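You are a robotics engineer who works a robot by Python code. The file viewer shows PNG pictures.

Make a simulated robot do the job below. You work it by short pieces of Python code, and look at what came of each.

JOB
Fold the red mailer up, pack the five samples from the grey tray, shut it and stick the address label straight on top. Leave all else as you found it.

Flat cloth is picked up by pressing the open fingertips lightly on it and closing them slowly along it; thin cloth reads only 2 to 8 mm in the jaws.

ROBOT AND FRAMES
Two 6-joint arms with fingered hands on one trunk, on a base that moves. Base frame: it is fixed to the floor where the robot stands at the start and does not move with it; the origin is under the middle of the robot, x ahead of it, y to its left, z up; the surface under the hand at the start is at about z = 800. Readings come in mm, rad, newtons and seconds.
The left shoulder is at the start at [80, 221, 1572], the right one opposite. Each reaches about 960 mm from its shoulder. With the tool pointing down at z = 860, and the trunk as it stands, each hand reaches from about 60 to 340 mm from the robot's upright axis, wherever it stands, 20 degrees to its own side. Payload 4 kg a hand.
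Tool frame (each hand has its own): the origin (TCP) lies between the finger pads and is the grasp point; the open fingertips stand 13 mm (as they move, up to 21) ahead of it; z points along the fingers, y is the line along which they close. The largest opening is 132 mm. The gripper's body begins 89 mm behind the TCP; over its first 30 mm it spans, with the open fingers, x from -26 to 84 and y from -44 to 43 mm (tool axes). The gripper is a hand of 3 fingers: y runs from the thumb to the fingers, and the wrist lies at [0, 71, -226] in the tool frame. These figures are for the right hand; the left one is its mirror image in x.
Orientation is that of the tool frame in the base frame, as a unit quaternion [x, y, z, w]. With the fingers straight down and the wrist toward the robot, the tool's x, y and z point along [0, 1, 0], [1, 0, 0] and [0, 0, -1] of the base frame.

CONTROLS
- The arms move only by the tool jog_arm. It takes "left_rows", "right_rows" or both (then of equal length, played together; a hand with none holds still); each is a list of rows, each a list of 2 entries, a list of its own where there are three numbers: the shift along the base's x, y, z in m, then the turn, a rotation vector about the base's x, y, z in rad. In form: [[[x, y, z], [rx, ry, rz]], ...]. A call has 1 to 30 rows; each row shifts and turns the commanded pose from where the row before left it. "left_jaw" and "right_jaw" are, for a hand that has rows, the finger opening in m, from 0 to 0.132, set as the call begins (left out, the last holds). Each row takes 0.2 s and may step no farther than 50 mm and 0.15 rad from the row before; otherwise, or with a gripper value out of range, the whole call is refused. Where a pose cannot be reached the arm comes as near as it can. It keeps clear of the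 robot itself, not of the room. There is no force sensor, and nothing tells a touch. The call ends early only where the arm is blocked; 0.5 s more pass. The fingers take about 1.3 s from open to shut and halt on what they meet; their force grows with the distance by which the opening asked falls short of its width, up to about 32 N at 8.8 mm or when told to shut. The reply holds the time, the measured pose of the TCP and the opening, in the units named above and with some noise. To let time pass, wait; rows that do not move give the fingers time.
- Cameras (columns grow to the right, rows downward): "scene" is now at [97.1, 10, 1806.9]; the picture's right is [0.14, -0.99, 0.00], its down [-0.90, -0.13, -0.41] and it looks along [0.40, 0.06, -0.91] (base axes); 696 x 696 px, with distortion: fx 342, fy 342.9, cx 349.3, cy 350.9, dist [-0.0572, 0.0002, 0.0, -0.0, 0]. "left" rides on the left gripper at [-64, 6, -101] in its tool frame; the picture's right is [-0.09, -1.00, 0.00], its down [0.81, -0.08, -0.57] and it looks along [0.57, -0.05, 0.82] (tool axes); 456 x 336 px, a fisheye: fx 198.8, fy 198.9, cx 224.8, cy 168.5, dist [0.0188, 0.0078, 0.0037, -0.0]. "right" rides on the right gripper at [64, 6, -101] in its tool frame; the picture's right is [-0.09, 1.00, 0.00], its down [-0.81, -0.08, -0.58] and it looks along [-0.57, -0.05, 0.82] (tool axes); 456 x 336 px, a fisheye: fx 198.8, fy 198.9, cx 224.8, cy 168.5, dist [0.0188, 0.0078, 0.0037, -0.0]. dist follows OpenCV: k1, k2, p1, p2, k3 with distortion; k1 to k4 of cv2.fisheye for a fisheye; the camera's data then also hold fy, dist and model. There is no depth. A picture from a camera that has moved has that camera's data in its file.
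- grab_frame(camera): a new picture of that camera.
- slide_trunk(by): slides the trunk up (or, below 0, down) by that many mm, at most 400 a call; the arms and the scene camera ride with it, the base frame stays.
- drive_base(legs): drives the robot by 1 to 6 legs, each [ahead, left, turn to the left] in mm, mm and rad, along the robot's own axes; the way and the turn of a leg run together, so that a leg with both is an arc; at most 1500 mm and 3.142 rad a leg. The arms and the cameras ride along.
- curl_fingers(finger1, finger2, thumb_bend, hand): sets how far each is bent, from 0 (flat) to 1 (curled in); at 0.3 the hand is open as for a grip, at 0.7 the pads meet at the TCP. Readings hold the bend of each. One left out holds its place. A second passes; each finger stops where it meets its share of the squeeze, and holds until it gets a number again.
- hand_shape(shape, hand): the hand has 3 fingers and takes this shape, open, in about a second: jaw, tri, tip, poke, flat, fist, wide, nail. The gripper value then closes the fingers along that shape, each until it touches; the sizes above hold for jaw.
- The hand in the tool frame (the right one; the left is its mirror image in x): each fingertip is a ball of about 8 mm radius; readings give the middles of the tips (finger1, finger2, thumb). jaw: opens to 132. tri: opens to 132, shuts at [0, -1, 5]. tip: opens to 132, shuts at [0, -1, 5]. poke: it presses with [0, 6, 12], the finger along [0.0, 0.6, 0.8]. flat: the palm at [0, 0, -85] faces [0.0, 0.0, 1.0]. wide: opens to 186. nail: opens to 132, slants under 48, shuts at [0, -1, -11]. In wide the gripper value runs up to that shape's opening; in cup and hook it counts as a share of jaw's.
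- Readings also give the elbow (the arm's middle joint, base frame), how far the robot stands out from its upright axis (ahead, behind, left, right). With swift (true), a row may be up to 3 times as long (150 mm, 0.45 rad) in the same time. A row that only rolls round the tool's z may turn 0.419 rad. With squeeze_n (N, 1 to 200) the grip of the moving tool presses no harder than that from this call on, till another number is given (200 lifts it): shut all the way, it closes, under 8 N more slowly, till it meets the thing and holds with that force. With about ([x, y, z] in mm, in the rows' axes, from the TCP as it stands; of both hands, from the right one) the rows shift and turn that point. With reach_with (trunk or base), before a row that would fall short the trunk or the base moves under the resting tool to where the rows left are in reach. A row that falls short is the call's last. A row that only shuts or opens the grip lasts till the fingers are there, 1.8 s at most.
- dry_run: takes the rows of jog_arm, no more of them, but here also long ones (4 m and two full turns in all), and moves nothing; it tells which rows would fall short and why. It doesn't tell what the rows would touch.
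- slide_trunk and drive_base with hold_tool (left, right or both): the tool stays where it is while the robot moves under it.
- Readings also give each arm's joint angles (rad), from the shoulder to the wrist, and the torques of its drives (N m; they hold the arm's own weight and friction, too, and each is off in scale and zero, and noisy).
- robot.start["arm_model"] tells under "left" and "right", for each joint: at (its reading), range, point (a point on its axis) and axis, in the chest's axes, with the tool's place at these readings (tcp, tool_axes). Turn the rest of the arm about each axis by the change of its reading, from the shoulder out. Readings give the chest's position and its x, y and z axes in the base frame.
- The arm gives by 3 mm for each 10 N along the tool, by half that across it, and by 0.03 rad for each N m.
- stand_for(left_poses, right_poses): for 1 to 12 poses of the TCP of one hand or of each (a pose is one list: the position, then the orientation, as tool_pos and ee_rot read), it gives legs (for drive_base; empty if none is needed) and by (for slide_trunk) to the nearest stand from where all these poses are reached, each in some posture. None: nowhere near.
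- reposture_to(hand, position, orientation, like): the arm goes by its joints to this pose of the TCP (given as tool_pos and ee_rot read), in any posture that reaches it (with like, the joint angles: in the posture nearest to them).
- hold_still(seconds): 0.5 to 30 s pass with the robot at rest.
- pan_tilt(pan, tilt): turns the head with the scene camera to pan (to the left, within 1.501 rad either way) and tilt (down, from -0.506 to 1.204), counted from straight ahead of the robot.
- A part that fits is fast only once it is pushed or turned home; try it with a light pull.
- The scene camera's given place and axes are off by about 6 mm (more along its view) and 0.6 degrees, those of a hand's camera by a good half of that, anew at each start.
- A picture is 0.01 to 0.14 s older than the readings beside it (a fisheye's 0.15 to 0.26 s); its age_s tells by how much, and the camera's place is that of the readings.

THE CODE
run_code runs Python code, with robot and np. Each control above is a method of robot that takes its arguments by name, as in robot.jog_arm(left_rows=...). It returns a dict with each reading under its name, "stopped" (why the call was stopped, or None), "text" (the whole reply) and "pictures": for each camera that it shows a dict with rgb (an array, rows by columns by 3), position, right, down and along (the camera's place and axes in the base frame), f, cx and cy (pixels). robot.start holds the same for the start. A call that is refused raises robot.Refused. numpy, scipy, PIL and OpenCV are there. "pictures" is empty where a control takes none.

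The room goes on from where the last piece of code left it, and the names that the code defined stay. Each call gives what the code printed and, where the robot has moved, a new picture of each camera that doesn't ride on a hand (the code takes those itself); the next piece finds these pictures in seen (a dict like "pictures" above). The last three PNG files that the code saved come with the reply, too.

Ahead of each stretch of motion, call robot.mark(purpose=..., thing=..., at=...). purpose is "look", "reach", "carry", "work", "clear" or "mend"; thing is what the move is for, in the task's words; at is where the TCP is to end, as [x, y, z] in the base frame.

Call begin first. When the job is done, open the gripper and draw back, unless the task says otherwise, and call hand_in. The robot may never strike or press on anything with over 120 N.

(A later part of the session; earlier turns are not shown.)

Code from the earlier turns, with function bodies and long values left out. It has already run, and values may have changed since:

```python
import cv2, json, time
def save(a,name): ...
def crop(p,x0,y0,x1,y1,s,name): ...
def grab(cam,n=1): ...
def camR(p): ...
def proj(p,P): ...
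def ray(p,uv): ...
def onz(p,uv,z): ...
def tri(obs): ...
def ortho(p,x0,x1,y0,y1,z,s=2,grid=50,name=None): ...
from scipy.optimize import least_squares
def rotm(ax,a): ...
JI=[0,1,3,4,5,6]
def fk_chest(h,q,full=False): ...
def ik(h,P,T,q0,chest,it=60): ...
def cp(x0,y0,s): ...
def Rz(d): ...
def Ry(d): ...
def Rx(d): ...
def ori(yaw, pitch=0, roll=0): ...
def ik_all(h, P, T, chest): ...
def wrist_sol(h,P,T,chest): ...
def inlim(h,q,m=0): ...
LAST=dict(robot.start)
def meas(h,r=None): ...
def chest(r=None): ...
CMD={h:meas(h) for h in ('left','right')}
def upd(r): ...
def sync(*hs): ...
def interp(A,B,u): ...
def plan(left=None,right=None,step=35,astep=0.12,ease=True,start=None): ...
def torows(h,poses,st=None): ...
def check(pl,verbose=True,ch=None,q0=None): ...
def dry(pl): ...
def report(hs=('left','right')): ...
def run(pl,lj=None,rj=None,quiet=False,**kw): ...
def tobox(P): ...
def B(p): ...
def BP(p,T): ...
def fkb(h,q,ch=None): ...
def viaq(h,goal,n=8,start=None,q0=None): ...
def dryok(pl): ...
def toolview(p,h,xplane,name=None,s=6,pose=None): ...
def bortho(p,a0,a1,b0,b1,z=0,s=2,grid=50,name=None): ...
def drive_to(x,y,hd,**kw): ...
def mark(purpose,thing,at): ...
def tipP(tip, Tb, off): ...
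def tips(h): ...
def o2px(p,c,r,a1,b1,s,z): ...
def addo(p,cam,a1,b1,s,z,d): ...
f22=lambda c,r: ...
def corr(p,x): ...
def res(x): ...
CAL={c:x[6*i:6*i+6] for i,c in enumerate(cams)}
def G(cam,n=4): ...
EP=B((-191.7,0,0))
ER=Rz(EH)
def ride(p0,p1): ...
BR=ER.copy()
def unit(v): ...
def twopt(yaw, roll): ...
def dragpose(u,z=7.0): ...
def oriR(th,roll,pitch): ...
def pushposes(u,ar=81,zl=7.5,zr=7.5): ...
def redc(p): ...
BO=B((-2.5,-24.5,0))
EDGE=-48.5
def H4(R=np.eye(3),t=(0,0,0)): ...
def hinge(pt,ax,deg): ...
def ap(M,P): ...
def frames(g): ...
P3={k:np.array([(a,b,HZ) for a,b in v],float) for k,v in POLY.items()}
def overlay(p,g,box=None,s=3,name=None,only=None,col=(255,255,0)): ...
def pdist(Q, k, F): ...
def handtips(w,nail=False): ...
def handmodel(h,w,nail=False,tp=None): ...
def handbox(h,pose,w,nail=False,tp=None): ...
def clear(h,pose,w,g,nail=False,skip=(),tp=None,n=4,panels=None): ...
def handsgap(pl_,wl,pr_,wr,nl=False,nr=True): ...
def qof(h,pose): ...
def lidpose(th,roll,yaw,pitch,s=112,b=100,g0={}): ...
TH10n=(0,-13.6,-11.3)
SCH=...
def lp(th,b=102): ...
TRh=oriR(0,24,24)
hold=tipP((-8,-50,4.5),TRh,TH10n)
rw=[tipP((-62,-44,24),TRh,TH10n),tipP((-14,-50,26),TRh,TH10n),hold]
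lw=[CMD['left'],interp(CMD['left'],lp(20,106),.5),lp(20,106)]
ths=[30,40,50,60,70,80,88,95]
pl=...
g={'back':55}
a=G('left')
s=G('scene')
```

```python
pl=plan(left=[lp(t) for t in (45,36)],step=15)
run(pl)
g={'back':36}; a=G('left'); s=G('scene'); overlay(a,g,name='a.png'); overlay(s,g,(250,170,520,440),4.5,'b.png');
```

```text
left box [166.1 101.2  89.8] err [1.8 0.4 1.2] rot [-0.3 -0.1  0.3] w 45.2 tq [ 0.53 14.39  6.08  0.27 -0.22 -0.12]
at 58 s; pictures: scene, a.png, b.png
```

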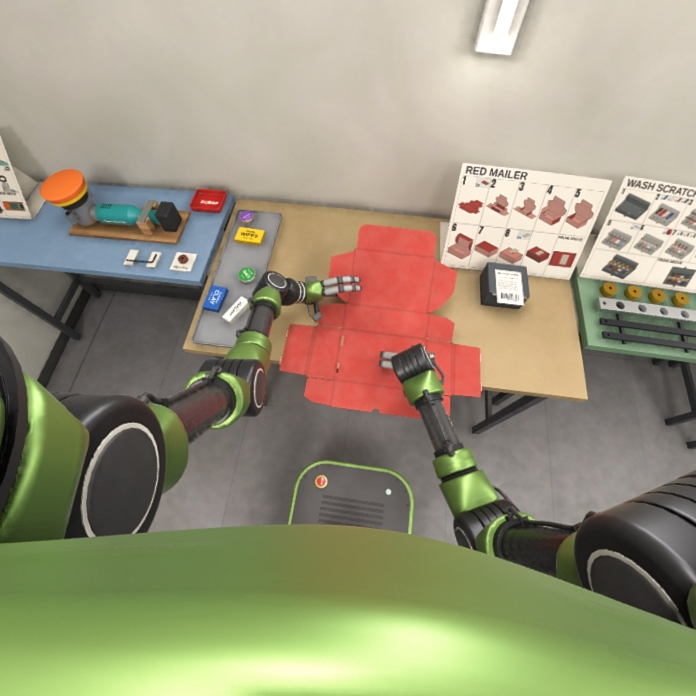

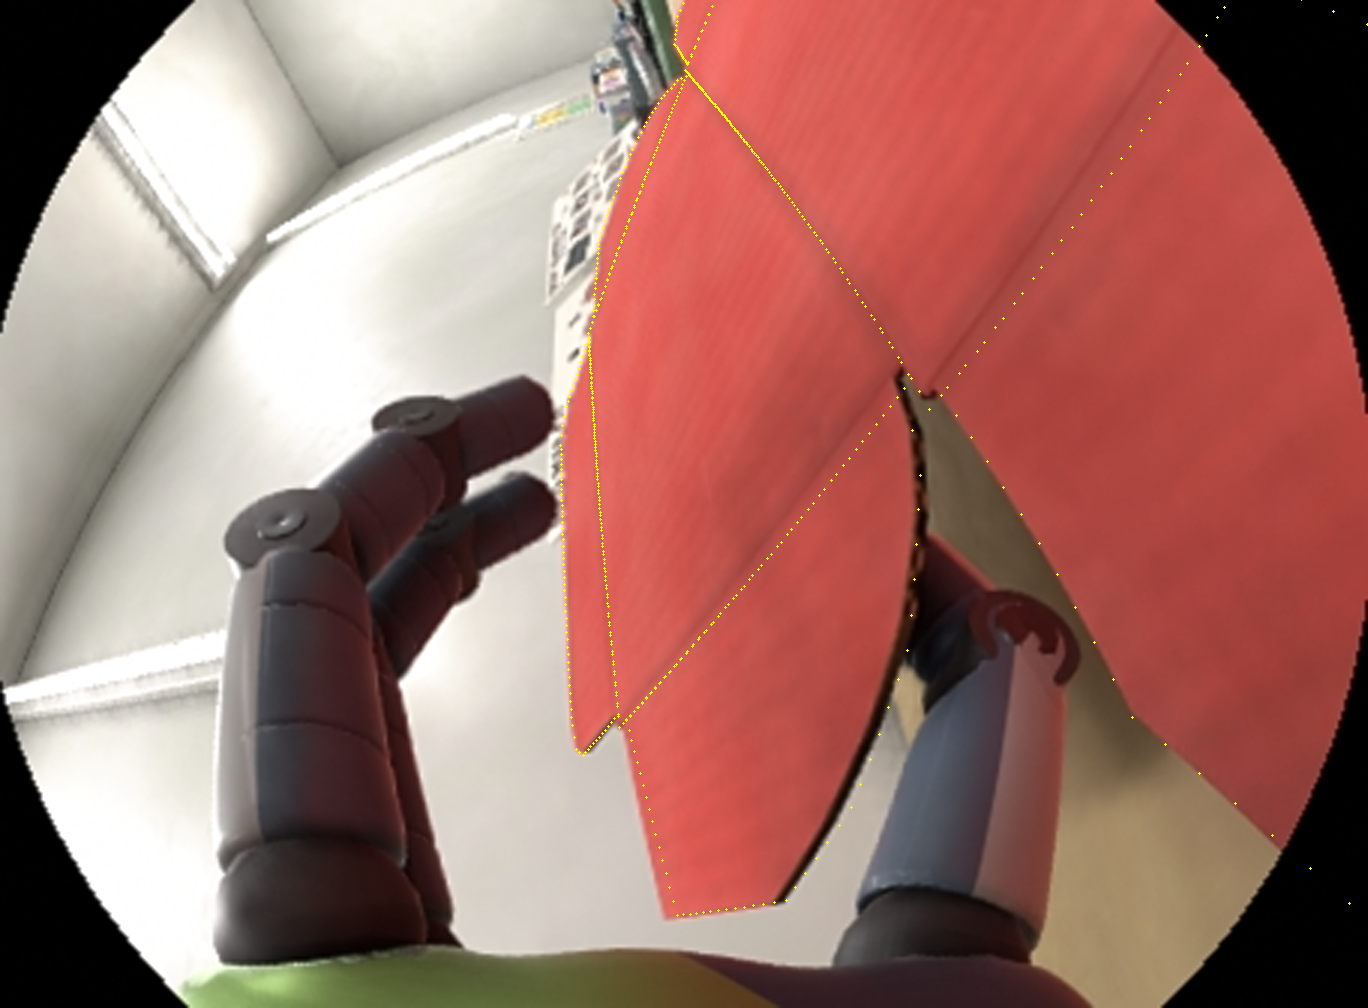

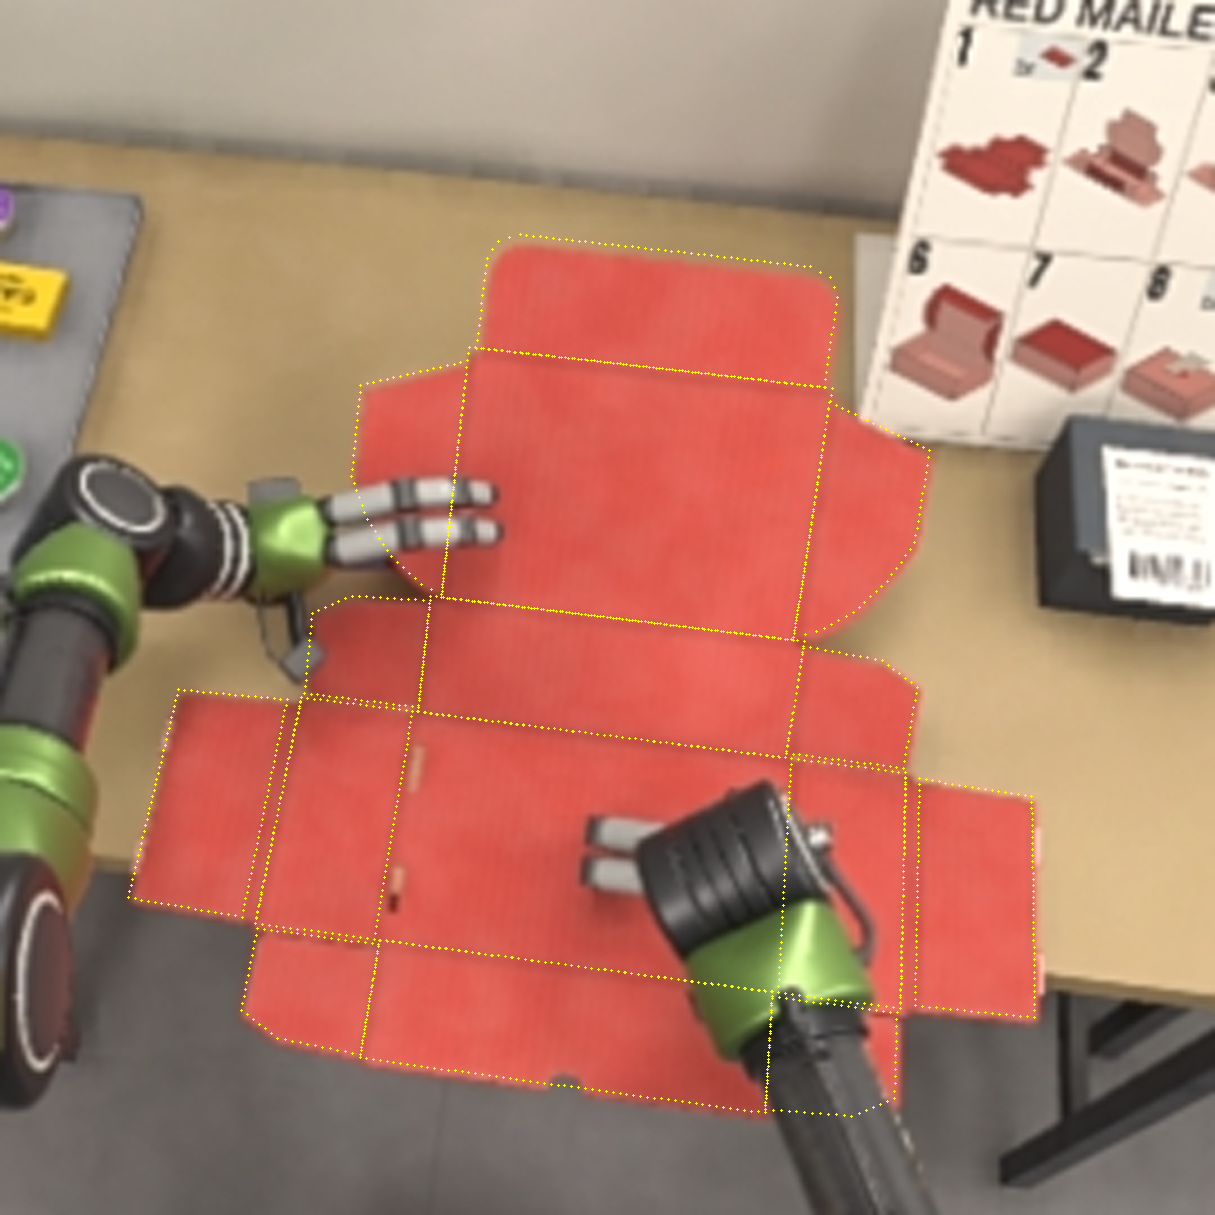

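```python
TH132=(0.4,-75,4.1)
def lidpose2(th,roll,yaw,pitch,s=114,b=102,off=TH132):
    F=frames({'back':th}); tip=ap(F['lid'],(80+s,b,-8.5)); return tipP(tip,Ry(-roll)@ori(yaw,pitch),off)
hold2=tipP((2,-254,7),oriR(0,5,28),TH10n)
print(qof('right',hold2))
for th in (50,65,80,90,100,110,120,135,150,160):
    best=[]
    for roll in range(-30,51,10):
        for yaw in (-110,-100,-90,-80):
            for pitch in range(70,126,9):
                po=lidpose2(th,roll,yaw,pitch); q=qof('left',po)
                if q is None or not inlim('left',q,0.08) or q[6]>0 or q[3]<0.3: continue
                c=clear('left',po,132,{'back':th},skip=('thtip','thmid'),n=1)[0]; c2=clear('left',po,132,{'back':th},skip=('thtip',),n=1)[0]
                best.append((min(c[1],c2[1]+6),c,c2[1],roll,yaw,pitch,q[JI].round(2).tolist()))
    best.sort(reverse=True); print(th,len(best),clear('right',hold2,10,{'back':th},nail=True,panels=['lid','back','tuck','dustR','ebR'],n=2))
    for b_ in best[:5]: print('    ',b_[1:])
```

```text
[ 0.21  0.05  0.    1.48 -0.19 -1.4  -1.75]
50 89 [('table/thtip', -1.3), ('ebR/f2tip', 68.9)]
     (('dustL/thprox', 7.0), -9.3, 30, -100, 70, [0.05, 0.28, 1.32, 0.56, -1.25, -2.01])
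     (('dustL/thprox', 5.1), -9.3, 20, -80, 79, [0.11, 0.26, 1.24, 0.78, -1.22, -1.81])
     (('dustL/thprox', 5.5), -9.4, 30, -80, 79, [0.12, 0.19, 1.27, 0.86, -1.08, -1.98])
     (('dustL/thprox', 2.4), -9.4, -10, -80, 70, [0.04, 0.58, 0.9, 0.51, -1.57, -1.41])
     (('dustL/thprox', 4.0), -9.5, 10, -90, 70, [0.05, 0.42, 1.15, 0.54, -1.44, -1.7])
65 118 [('table/thtip', -1.3), ('ebR/f2tip', 68.3)]
     (('dustL/thprox', -0.8), -0.8, 40, -100, 106, [0.22, 0.66, 0.41, 1.17, -1.42, -2.83])
     (('dustL/thprox', -2.3), -2.3, 40, -90, 106, [0.24, 0.55, 0.51, 1.31, -1.38, -2.8])
     (('dustL/thprox', -2.4), -2.4, 30, -90, 106, [0.23, 0.59, 0.46, 1.25, -1.4, -2.63])
     (('dustL/thprox', -2.4), -2.4, 20, -90, 106, [0.23, 0.68, 0.31, 1.2, -1.42, -2.52])
     (('dustL/thprox', 6.4), -9.0, 50, -110, 70, [0.03, 0.08, 1.57, 0.59, -1.08, -2.31])
80 150 [('table/thtip', -1.3), ('ebR/f2mid', 67.0)]
     (('dustL/f2prox', 12.7), 5.7, 30, -110, 106, [0.19, 0.67, 0.5, 0.98, -1.58, -2.62])
     (('dustL/f1prox', 11.0), 5.1, 10, -110, 97, [0.15, 0.77, 0.36, 0.85, -1.6, -2.35])
     (('dustL/thprox', 9.9), 4.4, 20, -110, 97, [0.16, 0.58, 0.75, 0.87, -1.63, -2.34])
     (('dustL/thprox', 8.7), 5.1, 40, -110, 106, [0.19, 0.54, 0.75, 1.01, -1.57, -2.67])
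     (('dustL/thprox', 6.1), 3.1, 20, -100, 106, [0.21, 0.62, 0.52, 1.07, -1.57, -2.44])
90 172 [('table/thtip', -1.3), ('ebR/f2mid', 59.5)]
     (('dustL/cam', 18.8), 8.0, -20, -110, 70, [0.02, 0.89, 0.32, 0.49, -1.74, -1.9])
     (('dustL/f2prox', 15.5), 7.5, 40, -110, 115, [0.2, 0.73, 0.31, 1.06, -1.59, -2.89])
     (('dustL/thprox', 18.3), 7.4, 50, -110, 115, [0.21, 0.56, 0.65, 1.09, -1.61, -2.9])
     (('dustL/f1prox', 13.8), 6.1, 20, -110, 106, [0.19, 0.68, 0.46, 0.96, -1.65, -2.5])
     (('dustL/f2prox', 12.1), 6.0, 30, -110, 106, [0.19, 0.54, 0.74, 0.98, -1.65, -2.53])
100 183 [('table/thtip', -1.3), ('ebR/f2mid', 50.0)]
     (('dustL/thprox', 29.0), 9.2, -20, -110, 70, [0.02, 0.71, 0.66, 0.5, -1.89, -1.82])
     (('dustL/cam', 18.8), 8.0, -10, -110, 70, [0.03, 0.54, 1.01, 0.51, -1.9, -1.82])
     (('dustL/thprox', 25.9), 7.8, -30, -100, 70, [0.04, 0.78, 0.5, 0.52, -1.88, -1.63])
     (('dustL/f2prox', 15.5), 7.5, 50, -110, 115, [0.22, 0.47, 0.81, 1.09, -1.65, -2.85])
     (('dustL/cam', 20.3), 7.5, -10, -110, 79, [0.08, 0.59, 0.84, 0.63, -1.86, -1.88])
110 189 [('table/thtip', -1.3), ('ebR/f2mid', 40.9)]
     (('dustL/thprox', 29.0), 9.2, -10, -110, 70, [0.03, 0.48, 1.11, 0.52, -1.93, -1.8])
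     (('dustL/thprox', 28.3), 8.6, -20, -110, 79, [0.08, 0.68, 0.62, 0.62, -1.89, -1.86])
     (('dustL/thprox', 26.3), 8.2, -10, -110, 79, [0.08, 0.52, 0.96, 0.64, -1.9, -1.86])
     (('dustL/cam', 18.8), 8.0, 0, -110, 70, [0.03, 0.36, 1.33, 0.51, -1.86, -1.84])
     (('dustL/cam', 20.3), 7.5, 0, -110, 79, [0.08, 0.4, 1.18, 0.64, -1.85, -1.9])
120 192 [('table/thtip', -1.3), ('ebR/f2mid', 32.9)]
     (('dustL/thprox', 35.7), 10.9, -30, -110, 70, [0.02, 0.75, 0.48, 0.51, -1.92, -1.8])
     (('dustL/thprox', 29.0), 9.2, 0, -110, 70, [0.03, 0.31, 1.39, 0.51, -1.87, -1.84])
     (('dustL/thprox', 28.3), 8.6, -10, -110, 79, [0.08, 0.45, 1.04, 0.64, -1.92, -1.85])
     (('dustL/thprox', 26.3), 8.2, 0, -110, 79, [0.09, 0.35, 1.25, 0.64, -1.86, -1.9])
     (('dustL/cam', 18.8), 8.0, 10, -110, 70, [0.03, 0.2, 1.56, 0.5, -1.77, -1.9])
135 195 [('table/thtip', -1.3), ('ebR/f2mid', 24.4)]
     (('dustL/thprox', 33.6), 10.4, 0, -110, 70, [0.03, 0.23, 1.45, 0.51, -1.85, -1.85])
     (('dustL/thprox', 30.8), 9.7, 10, -110, 70, [0.03, 0.13, 1.6, 0.5, -1.75, -1.91])
     (('dustL/thprox', 30.4), 9.1, -10, -100, 70, [0.05, 0.26, 1.38, 0.53, -1.9, -1.63])
     (('dustL/thprox', 29.4), 8.7, -10, -110, 79, [0.09, 0.38, 1.11, 0.64, -1.91, -1.86])
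     (('dustL/thprox', 28.9), 8.7, 0, -110, 79, [0.09, 0.27, 1.31, 0.63, -1.85, -1.91])
150 194 [('table/thtip', -1.3), ('ebR/f2mid', 21.5)]
     (('dustL/thprox', 35.7), 10.9, 0, -110, 70, [0.03, 0.18, 1.45, 0.5, -1.81, -1.87])
     (('dustL/thprox', 35.6), 10.7, -10, -110, 70, [0.03, 0.29, 1.27, 0.51, -1.9, -1.82])
     (('dustL/thprox', 34.6), 10.7, 10, -110, 70, [0.04, 0.07, 1.61, 0.49, -1.7, -1.94])
     (('dustL/thprox', 32.4), 10.1, 20, -110, 70, [0.04, -0.03, 1.72, 0.49, -1.56, -2.02])
     (('dustL/thprox', 32.7), 9.7, -10, -100, 70, [0.05, 0.21, 1.39, 0.53, -1.86, -1.66])
160 191 [('table/thtip', -1.3), ('ebR/f2mid', 22.7)]
     (('dustL/thprox', 35.7), 10.9, 10, -110, 70, [0.04, 0.05, 1.59, 0.49, -1.66, -1.96])
     (('dustL/thprox', 35.6), 10.7, 0, -110, 70, [0.03, 0.15, 1.44, 0.49, -1.78, -1.89])
     (('dustL/thprox', 34.6), 10.7, 20, -110, 70, [0.04, -0.06, 1.7, 0.5, -1.52, -2.04])
     (('dustL/thprox', 34.3), 10.2, -10, -110, 70, [0.03, 0.26, 1.25, 0.5, -1.86, -1.84])
     (('dustL/thprox', 32.4), 10.1, 30, -110, 70, [0.04, -0.16, 1.78, 0.52, -1.35, -2.14])
at 58 s; pictures: none, as the robot has not moved
```

```python
hold2=tipP((2,-254,6.5),oriR(0,5,28),TH10n)
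rw=[tipP((-4,-100,8),oriR(0,8,28),TH10n),tipP((2,-235,8),oriR(0,5,28),TH10n),hold2]
pl=plan(right=rw,step=35)
if check(pl):
    mark('work','back wall of the mailer',hold2[0]); run(pl); print(tips('right'))
S2_=np.array([[78,42,-92,92],[84,35,-103,100],[92,25,-108,102],[100,18,-110,95],[110,8,-110,84],[120,4,-108,74],[135,7,-105,66],[145,11,-102,62],[160,18,-100,58]])
def lp2(th,**kw):
    return lidpose2(th,*[np.interp(th,S2_[:,0],S2_[:,i]) for i in (1,2,3)],**kw)
for t in (84,88,92,96,100,105,110,120,135,145):
    print(t,clear('left',lp2(t),132,{'back':t},skip=('thtip','thmid'),n=2),clear('left',lp2(t),132,{'back':t},skip=('thtip',),n=1),qof('left',lp2(t))[JI])
s=G('scene'); overlay(s,{'back':36},(250,170,520,440),4.5,'b.png');
```

```text
right 8 rows; q end [ 0.21  0.05  1.47 -0.19 -1.4  -1.75] min [-0.37 -0.1   1.47 -0.39 -1.44 -1.75] max [ 0.21  0.05  1.6  -0.19 -1.28 -1.08] maxdq 0.15  
right box [   3.8 -235.5    7.1] err [1.5 1.2 4.2] rot [ 0.3  0.2 -0. ] w 9.5 tq [ 2.3   9.26  6.23 -1.06  0.05  0.12]
[[  -8.96 -229.96   22.  ]
 [  14.64 -229.41   24.18]
 [   3.67 -253.33   11.13]]
84 [('dustL/thprox', 0.2), ('lid/thprox', 37.4)] [('dustL/thprox', 0.2)] [ 0.21  0.37  1.03  1.02 -1.53 -2.46]
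88 [('dustL/thprox', 7.3), ('lid/thprox', 38.6)] [('dustL/thmid', 3.8)] [ 0.2   0.42  0.97  0.99 -1.6  -2.41]
92 [('dustL/thprox', 12.9), ('tuck/f2tip', 24.2)] [('dustL/thmid', 5.0)] [ 0.19  0.47  0.89  0.96 -1.66 -2.38]
96 [('tuck/f2tip', 5.9), ('dustL/f1prox', 11.2)] [('dustL/thmid', 5.1)] [ 0.18  0.43  0.98  0.91 -1.69 -2.29]
100 [('tuck/f2tip', -5.0), ('dustL/f1prox', 14.5)] [('tuck/f2tip', -5.0)] [ 0.17  0.41  1.06  0.85 -1.72 -2.21]
105 [('tuck/f1tip', -6.5), ('dustL/thprox', 17.4)] [('tuck/f1tip', -6.5)] [ 0.14  0.37  1.17  0.78 -1.76 -2.1 ]
110 [('tuck/f1tip', 14.6), ('dustL/thprox', 20.3)] [('dustL/thmid', 6.6)] [ 0.12  0.35  1.24  0.71 -1.8  -2.  ]
120 [('dustL/cam', 22.2), ('lid/thprox', 40.8)] [('dustL/thmid', 7.9)] [ 0.06  0.26  1.43  0.57 -1.82 -1.86]
135 [('dustL/thprox', 30.1), ('lid/thprox', 42.0)] [('dustL/thmid', 9.4)] [ 0.01  0.11  1.65  0.45 -1.75 -1.79]
145 [('dustL/thprox', 32.3), ('lid/thprox', 42.5)] [('dustL/thmid', 10.1)] [-0.03 -0.01  1.77  0.37 -1.64 -1.74]
at 61 s; pictures: scene, b.png
```

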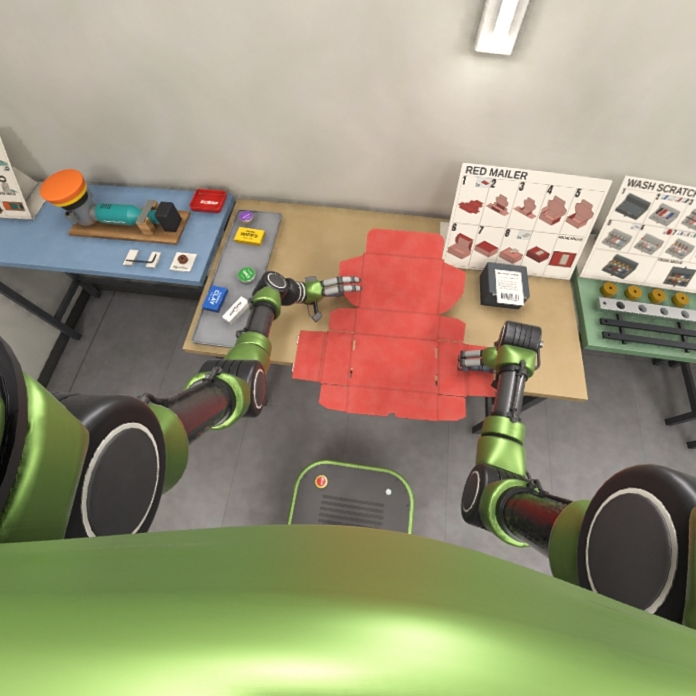

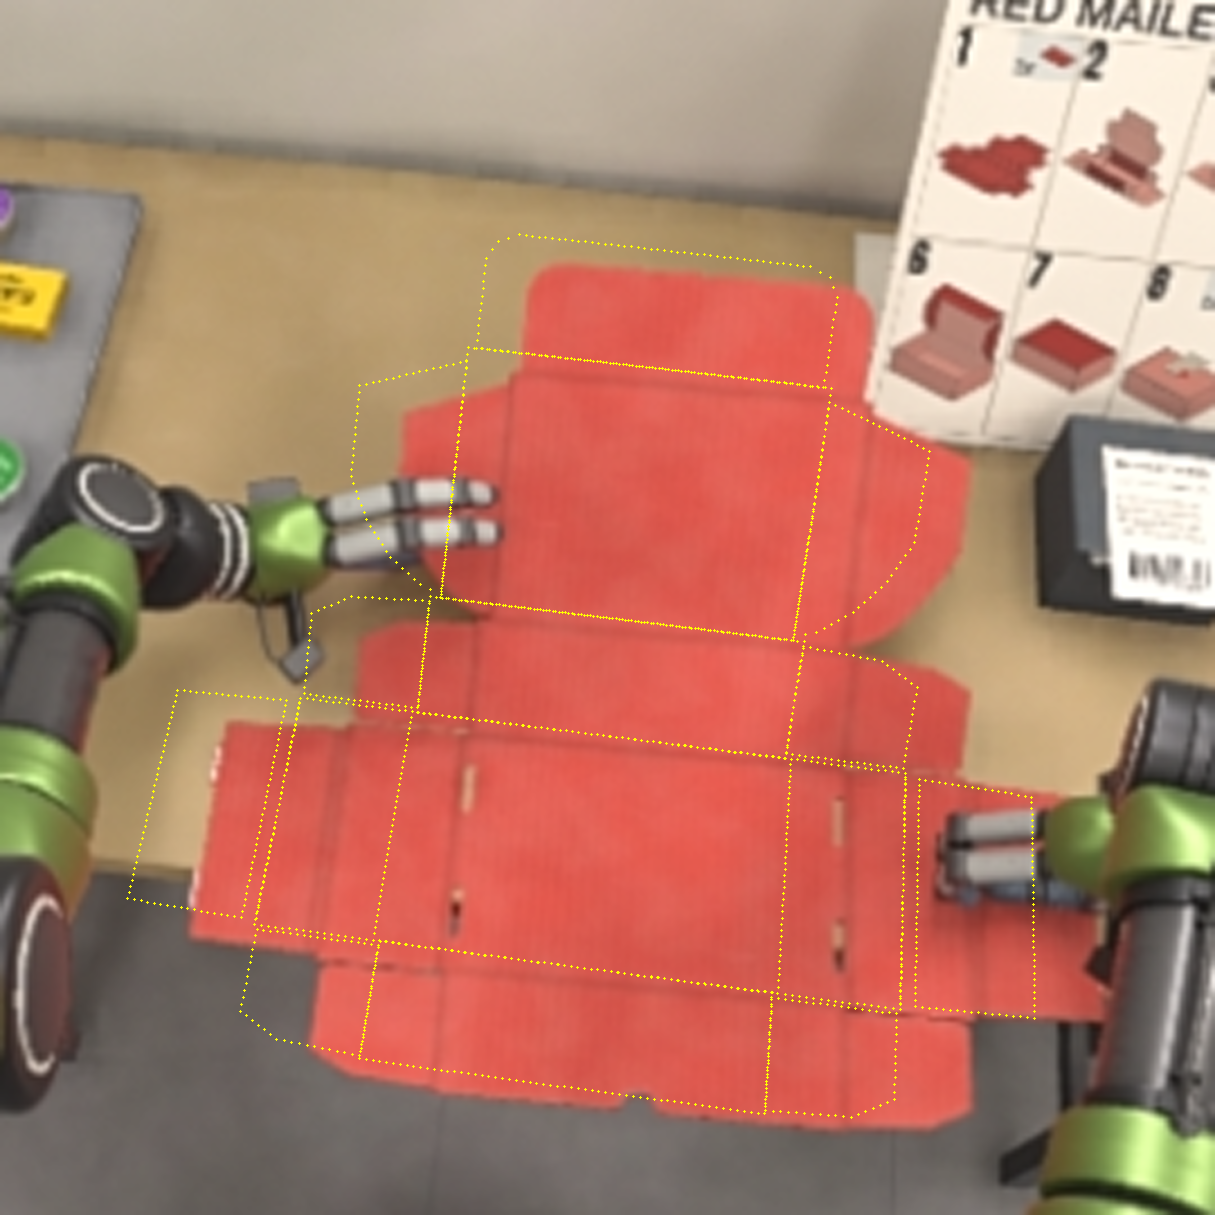

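```python
from scipy.spatial import cKDTree
def robotmask(p,grow=4):
    m=np.zeros(p['rgb'].shape[:2],np.uint8)
    for h in ('left','right'):
        P,T=meas(h); S,lab=handmodel(h,0,tp=LAST[h+'_fingertips']); C=S[:,:3]@T.T+P; R_=list(S[:,3]); C=list(C)
        W=P+T@[0,70.7,-225.6]; E=np.array(LAST[h+'_elbow'])
        for u in np.linspace(0,1,12): C.append(W+(E-W)*u); R_.append(52+10*u)
        C.append(P+T@[(-1 if h=='left' else 1)*-40,6,-125]); R_.append(25)
        for c,r in zip(C,R_):
            v=c-p['position']; d=np.linalg.norm(v)
            if d<r+grow+8 or (p['model']!='fisheye' and v@p['along']<20) or v@p['along']<-0.2*d: continue
            e1=unit(np.cross(v,[0.3,0.5,0.81])); e2=unit(np.cross(v,e1)); an=np.linspace(0,6.283,16)
            uv=proj(p,c+(r+grow)*(np.cos(an)[:,None]*e1+np.sin(an)[:,None]*e2))
            cv2.fillPoly(m,[np.round(uv).astype(np.int32)],1)
    if p['model']=='fisheye':
        m[300:]=1; yy,xx=np.mgrid[:m.shape[0],:m.shape[1]]; m[np.hypot(xx-p['cx'],yy-p['cy'])>222]=1
    m[:2]=1;m[-2:]=1;m[:,:2]=1;m[:,-2:]=1
    return m
def rededges(p):
    a=p['rgb'].astype(np.float32); red=(a[...,0]-a[...,1])/(a[...,0]+a[...,1]+30); k=4
    up=cv2.resize(red,None,fx=k,fy=k,interpolation=cv2.INTER_LINEAR)>0.24
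    cs,_=cv2.findContours(up.astype(np.uint8),cv2.RETR_LIST,cv2.CHAIN_APPROX_NONE)
    pts=np.vstack([c[::5,0,:] for c in cs if len(c)>400]+[np.zeros((0,2))]); pts=(pts+.5)/k-.5
    m=p.get('mask'); m=robotmask(p) if m is None else m
    ij=np.clip(np.round(pts).astype(int),0,[m.shape[1]-1,m.shape[0]-1]); return pts[m[ij[:,1],ij[:,0]]==0]
EDGEP={}
for k,V in P3.items():
    EDGEP[k]=np.vstack([np.linspace(V[i-1],V[i],max(2,int(np.linalg.norm(V[i]-V[i-1])/1.0))) for i in range(len(V))])
def modelpx(p,g):
    F=frames(g); W=B(np.vstack([ap(F[k],EDGEP[k]) for k in EDGEP])); v=W-p['position']
    ok=v@p['along']>(5 if p['model']!='fisheye' else -0.2*np.linalg.norm(v,axis=1)); return proj(p,W[ok])
def fitg(ps,g0,free,gate=(12,5,2.5),verbose=True):
    g=dict(g0); E=[rededges(p) for p in ps]
    for gt in gate:
        sel=[e[cKDTree(modelpx(p,g)).query(e)[0]<gt*(1 if p['model']!='fisheye' else 2)] if len(e) else e for p,e in zip(ps,E)]
        x0=np.array([g.get(k,0.) for k in free],float)
        def f(x):
            gg={**g,**dict(zip(free,x))}
            return np.concatenate([cKDTree(modelpx(p,gg)).query(e)[0]/(1 if p['model']!='fisheye' else 2.5) for p,e in zip(ps,sel) if len(e)]+[(x-x0)*0.02])
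        def jac(x):
            return np.array([(f(x+d)-f(x-d))/0.6 for d in np.eye(len(x))*0.3]).T
        so=least_squares(f,x0,jac,loss='soft_l1',f_scale=gt/4,max_nfev=15); g.update(zip(free,map(float,so.x)))
    if verbose: print({k:round(g[k],1) for k in free},'n',[len(e) for e in sel],'of',[len(e) for e in E],'rms %.2f'%np.sqrt(np.mean(so.fun**2)))
    return g
def G(cam,n=4):
    p=corr(grab(cam,n),CAL[cam]); p['mask']=robotmask(p); return p
def views(): return G('scene'),G('left',3),G('right',3)
def show(V,g,box=(250,170,520,440),hands=(1,2)):
    overlay(V[0],g,box,4.4,'a.png')
    save(np.hstack([overlay(V[i],g,s=2 if len(hands)>1 else 3) for i in hands]),'b.png')
V=views(); t=time.time()
g=fitg(V,{'back':35,'db':-37,'da':-7,'yaw':2.5},['da','db','yaw','back','lid','dustL','tuck']); print(time.time()-t)
show(V,g)
```

```text
{'da': -5.5, 'db': -36.6, 'yaw': 2.0, 'back': 32.9, 'lid': 4.9, 'dustL': -6.6, 'tuck': -23.2} n [504, 461, 667] of [594, 503, 700] rms 0.83
4.705190420150757
at 61 s; pictures: a.png, b.png
```

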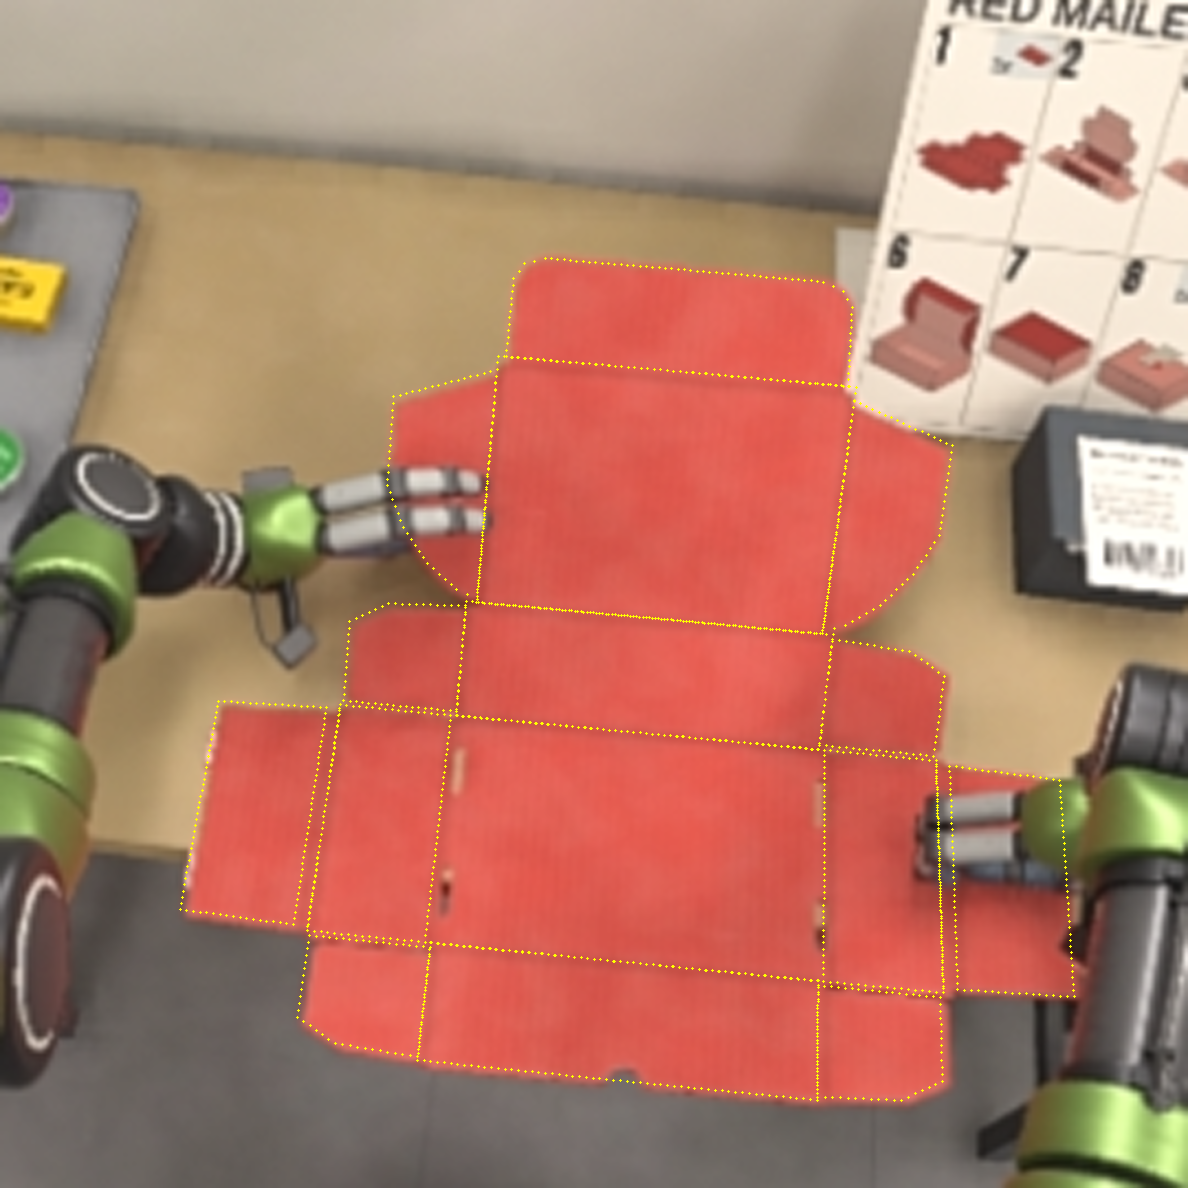

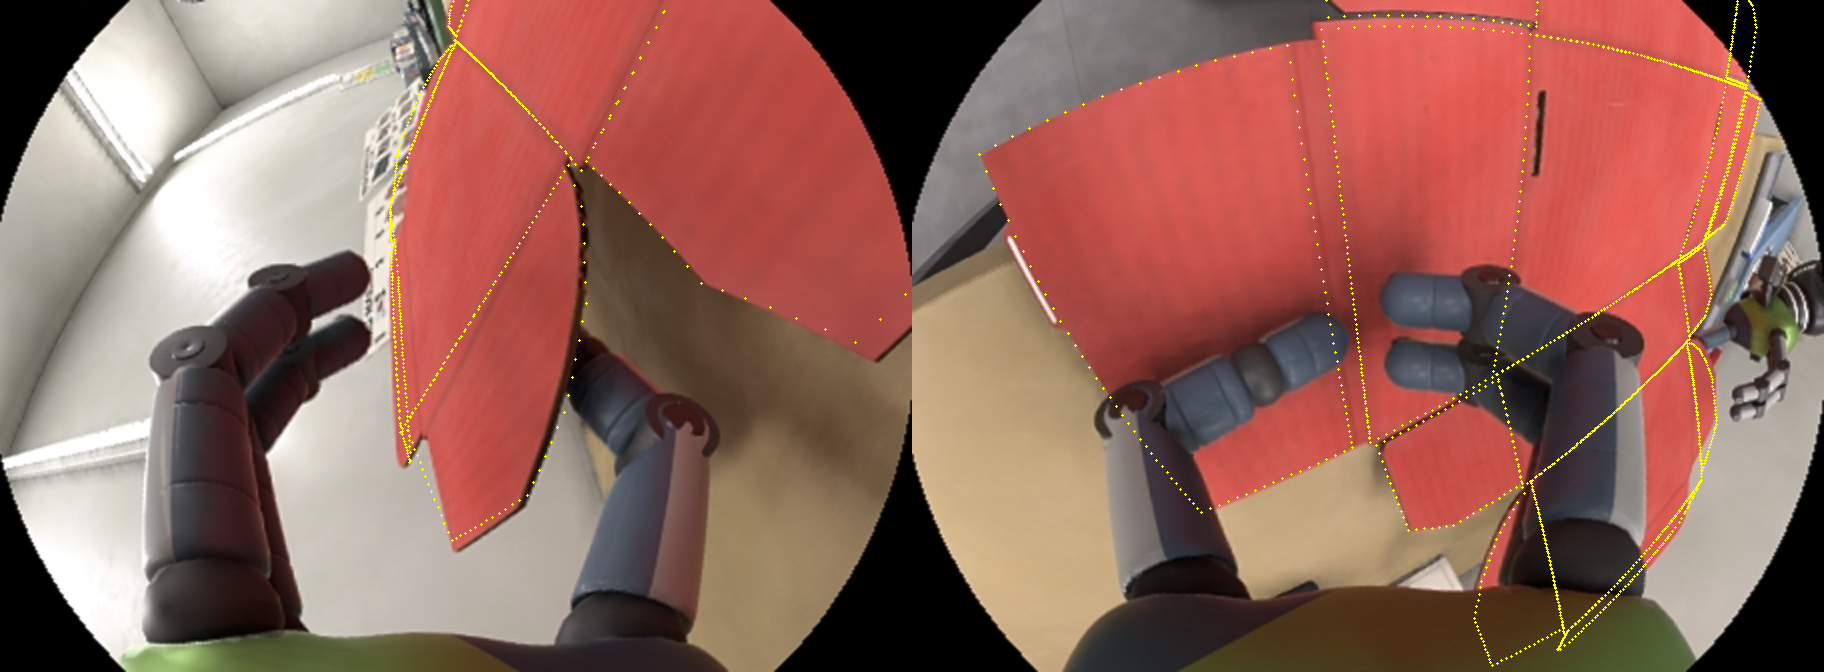

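```python
def rebase(g):
    global BO,BR,EDGE
    BO=B((g.get('da',0),g.get('db',0),0)); BR=BR@Rz(g.get('yaw',0)); EDGE=float(-((BO-EP)@ER)[0])-0.5
    for k in ('da','db','yaw'): g[k]=0.
g=fitg(V,{'back':33,'db':-37,'da':-6,'yaw':2},['da','db','yaw','back']); rebase(g); print(EDGE,tips('right'))
S2_=np.array([[78,42,-92,92],[84,35,-103,101],[92,25,-108,105],[100,17,-110,104],[107,8,-110,100],[114,3,-110,86],[122,3,-108,74],[135,7,-105,66],[145,11,-102,62],[160,18,-100,58]])
for t in (84,88,92,96,100,103,107,110,114,122,135,145):
    print(t,clear('left',lp2(t),132,{'back':t},skip=('thtip','thmid'),n=2),qof('left',lp2(t))[JI],clear('right',meas('right'),10,{'back':t},nail=True,panels=['lid','dustR','ebR'],skip=('thtip',),n=2))
for t in (36,45,55,65,78): print(t,qof('left',lp(t)))
```

```text
{'da': -5.9, 'db': -36.1, 'yaw': 2.1, 'back': 32.8} n [503, 489, 670] of [594, 503, 700] rms 0.83
-40.11662952879054 [[ -10.08 -193.67   22.  ]
 [  13.53 -193.97   24.18]
 [   1.7  -217.47   11.13]]
84 [('dustL/thprox', 1.4), ('lid/thprox', 37.7)] [ 0.15  0.3   1.12  1.04 -1.48 -2.39] [('table/thmid', 3.0), ('ebR/f2tip', 59.1)]
88 [('dustL/thprox', 9.1), ('lid/thprox', 39.2)] [ 0.15  0.36  1.04  1.03 -1.56 -2.36] [('table/thmid', 3.0), ('ebR/f2tip', 57.9)]
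92 [('dustL/thprox', 14.1), ('tuck/f2tip', 26.6)] [ 0.14  0.42  0.93  1.02 -1.62 -2.34] [('table/thmid', 3.0), ('ebR/f2prox', 53.6)]
96 [('dustL/f1prox', 13.3), ('tuck/f2tip', 15.2)] [ 0.14  0.43  0.92  1.   -1.66 -2.29] [('table/thmid', 3.0), ('dustR/wrist', 46.7)]
100 [('dustL/thprox', 17.3), ('tuck/f2tip', 17.7)] [ 0.14  0.44  0.9   0.98 -1.7  -2.24] [('table/thmid', 3.0), ('dustR/wrist', 37.7)]
103 [('dustL/thprox', 17.5), ('tuck/f1tip', 18.5)] [ 0.13  0.43  0.92  0.96 -1.72 -2.18] [('table/thmid', 3.0), ('dustR/wrist', 32.2)]
107 [('dustL/thprox', 18.0), ('tuck/f1tip', 27.3)] [ 0.12  0.42  0.94  0.93 -1.75 -2.09] [('table/thmid', 3.0), ('dustR/wrist', 26.8)]
110 [('dustL/thprox', 19.4), ('tuck/f1tip', 29.4)] [ 0.1   0.37  1.09  0.86 -1.77 -1.99] [('table/thmid', 3.0), ('dustR/wrist', 24.6)]
114 [('dustL/thprox', 22.2), ('tuck/f1tip', 39.4)] [ 0.07  0.32  1.23  0.76 -1.79 -1.89] [('table/thmid', 3.0), ('dustR/wrist', 24.1)]
122 [('dustL/cam', 25.5), ('lid/thprox', 41.6)] [-0.01  0.21  1.49  0.58 -1.79 -1.75] [('table/thmid', 3.0), ('dustR/f2prox', 16.1)]
135 [('dustL/thprox', 30.1), ('lid/thprox', 42.0)] [-0.08  0.07  1.7   0.44 -1.7  -1.67] [('table/thmid', 3.0), ('dustR/f2mid', 3.9)]
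145 [('dustL/thprox', 32.3), ('lid/thprox', 42.5)] [-0.13 -0.04  1.8   0.35 -1.59 -1.61] [('dustR/f1mid', -7.7), ('table/thmid', 3.0)]
36 [ 0.06  0.31  0.    0.93  0.94 -0.91 -1.95]
45 [ 0.09  0.31  0.    0.92  1.06 -0.94 -2.18]
55 [ 0.1   0.29  0.    0.96  1.13 -0.99 -2.34]
65 [ 0.12  0.25  0.    1.02  1.16 -1.03 -2.44]
78 [ 0.13  0.18  0.    1.14  1.18 -1.05 -2.52]
at 61 s; pictures: none, as the robot has not moved
```

```python
P_,T_=CMD['right']; piv=P_+T_@np.array(TH10n); Rr=rotm(BR@[1,0,0],np.radians(4.5))
hold2=(piv+Rr@(P_-piv),Rr@T_); print((BR.T@hold2[1]).round(2)[:,2],(BR.T@T_).round(2)[:,2])
lw=[lp(37),lp(50),lp(65),lp(78)]
pl=plan(left=lw,right=[interp(CMD['right'],hold2,.5),hold2],step=24)
if check(pl):
    mark('work','back wall of the mailer',lp2(140)[0]); run(pl)
    pl=plan(left=[lp2(t) for t in (86,92,100,107,114,122,131,140)],step=[15,15,20,20,20,20,20,15])
    if check(pl):
        run(pl,lj=132); report(('right',))
        V=views(); g=fitg(V,{'back':140},['da','db','yaw','back','lid']); show(V,g)
```

```text
[ 0.09  0.53 -0.84] [ 0.09  0.47 -0.88]
left 7 rows; q end [ 0.13  0.18  1.14  1.18 -1.05 -2.52] min [ 0.06  0.18  0.86  0.96 -1.05 -2.52] max [ 0.13  0.36  1.14  1.18 -0.91 -2.  ] maxdq 0.16  
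right 7 rows; q end [ 0.25  0.06  1.45 -0.11 -1.4  -1.8 ] min [ 0.22  0.05  1.45 -0.18 -1.4  -1.8 ] max [ 0.25  0.06  1.48 -0.11 -1.4  -1.76] maxdq 0.03  
left box [ 92.2 105.8 130.7] err [ 1.9 -0.4 -0.1] rot [-0.1 -0.1 -0.1] w 43.6 tq [-0.43 11.6   6.91  0.55 -0.52 -0.06]
right box [   2.  -199.9    8.6] err [1.  0.7 4.3] rot [-0.1  0.2 -0.2] w 10.8 tq [ 1.78  8.74  6.34 -0.44  0.27  0.16]
left 16 rows; q end [-0.1   0.02  1.75  0.4  -1.65 -1.64] min [-0.1   0.02  0.9   0.4  -1.79 -2.49] max [ 0.15  0.44  1.75  1.15 -1.12 -1.64] maxdq 0.15  
left box [-16.7  76.9 152.8] err [2.1 3.2 3.1] rot [-0.  -0.2  0. ] w 130.9 tq [-3.63  7.87  5.68  0.93 -0.26 -0.02]
right box [   2.7 -202.4    9.7] err [ 1.8 -1.8  5.4] rot [-0.5  0.1 -0. ] w 10.7 tq [-1.42  6.07  5.59  0.84 -0.13  0.08]
{'da': 0.4, 'db': -4.0, 'yaw': 0.8, 'back': 135.2, 'lid': 2.5} n [67, 128, 136] of [609, 389, 421] rms 0.97
at 66 s; pictures: scene, a.png, b.png
```

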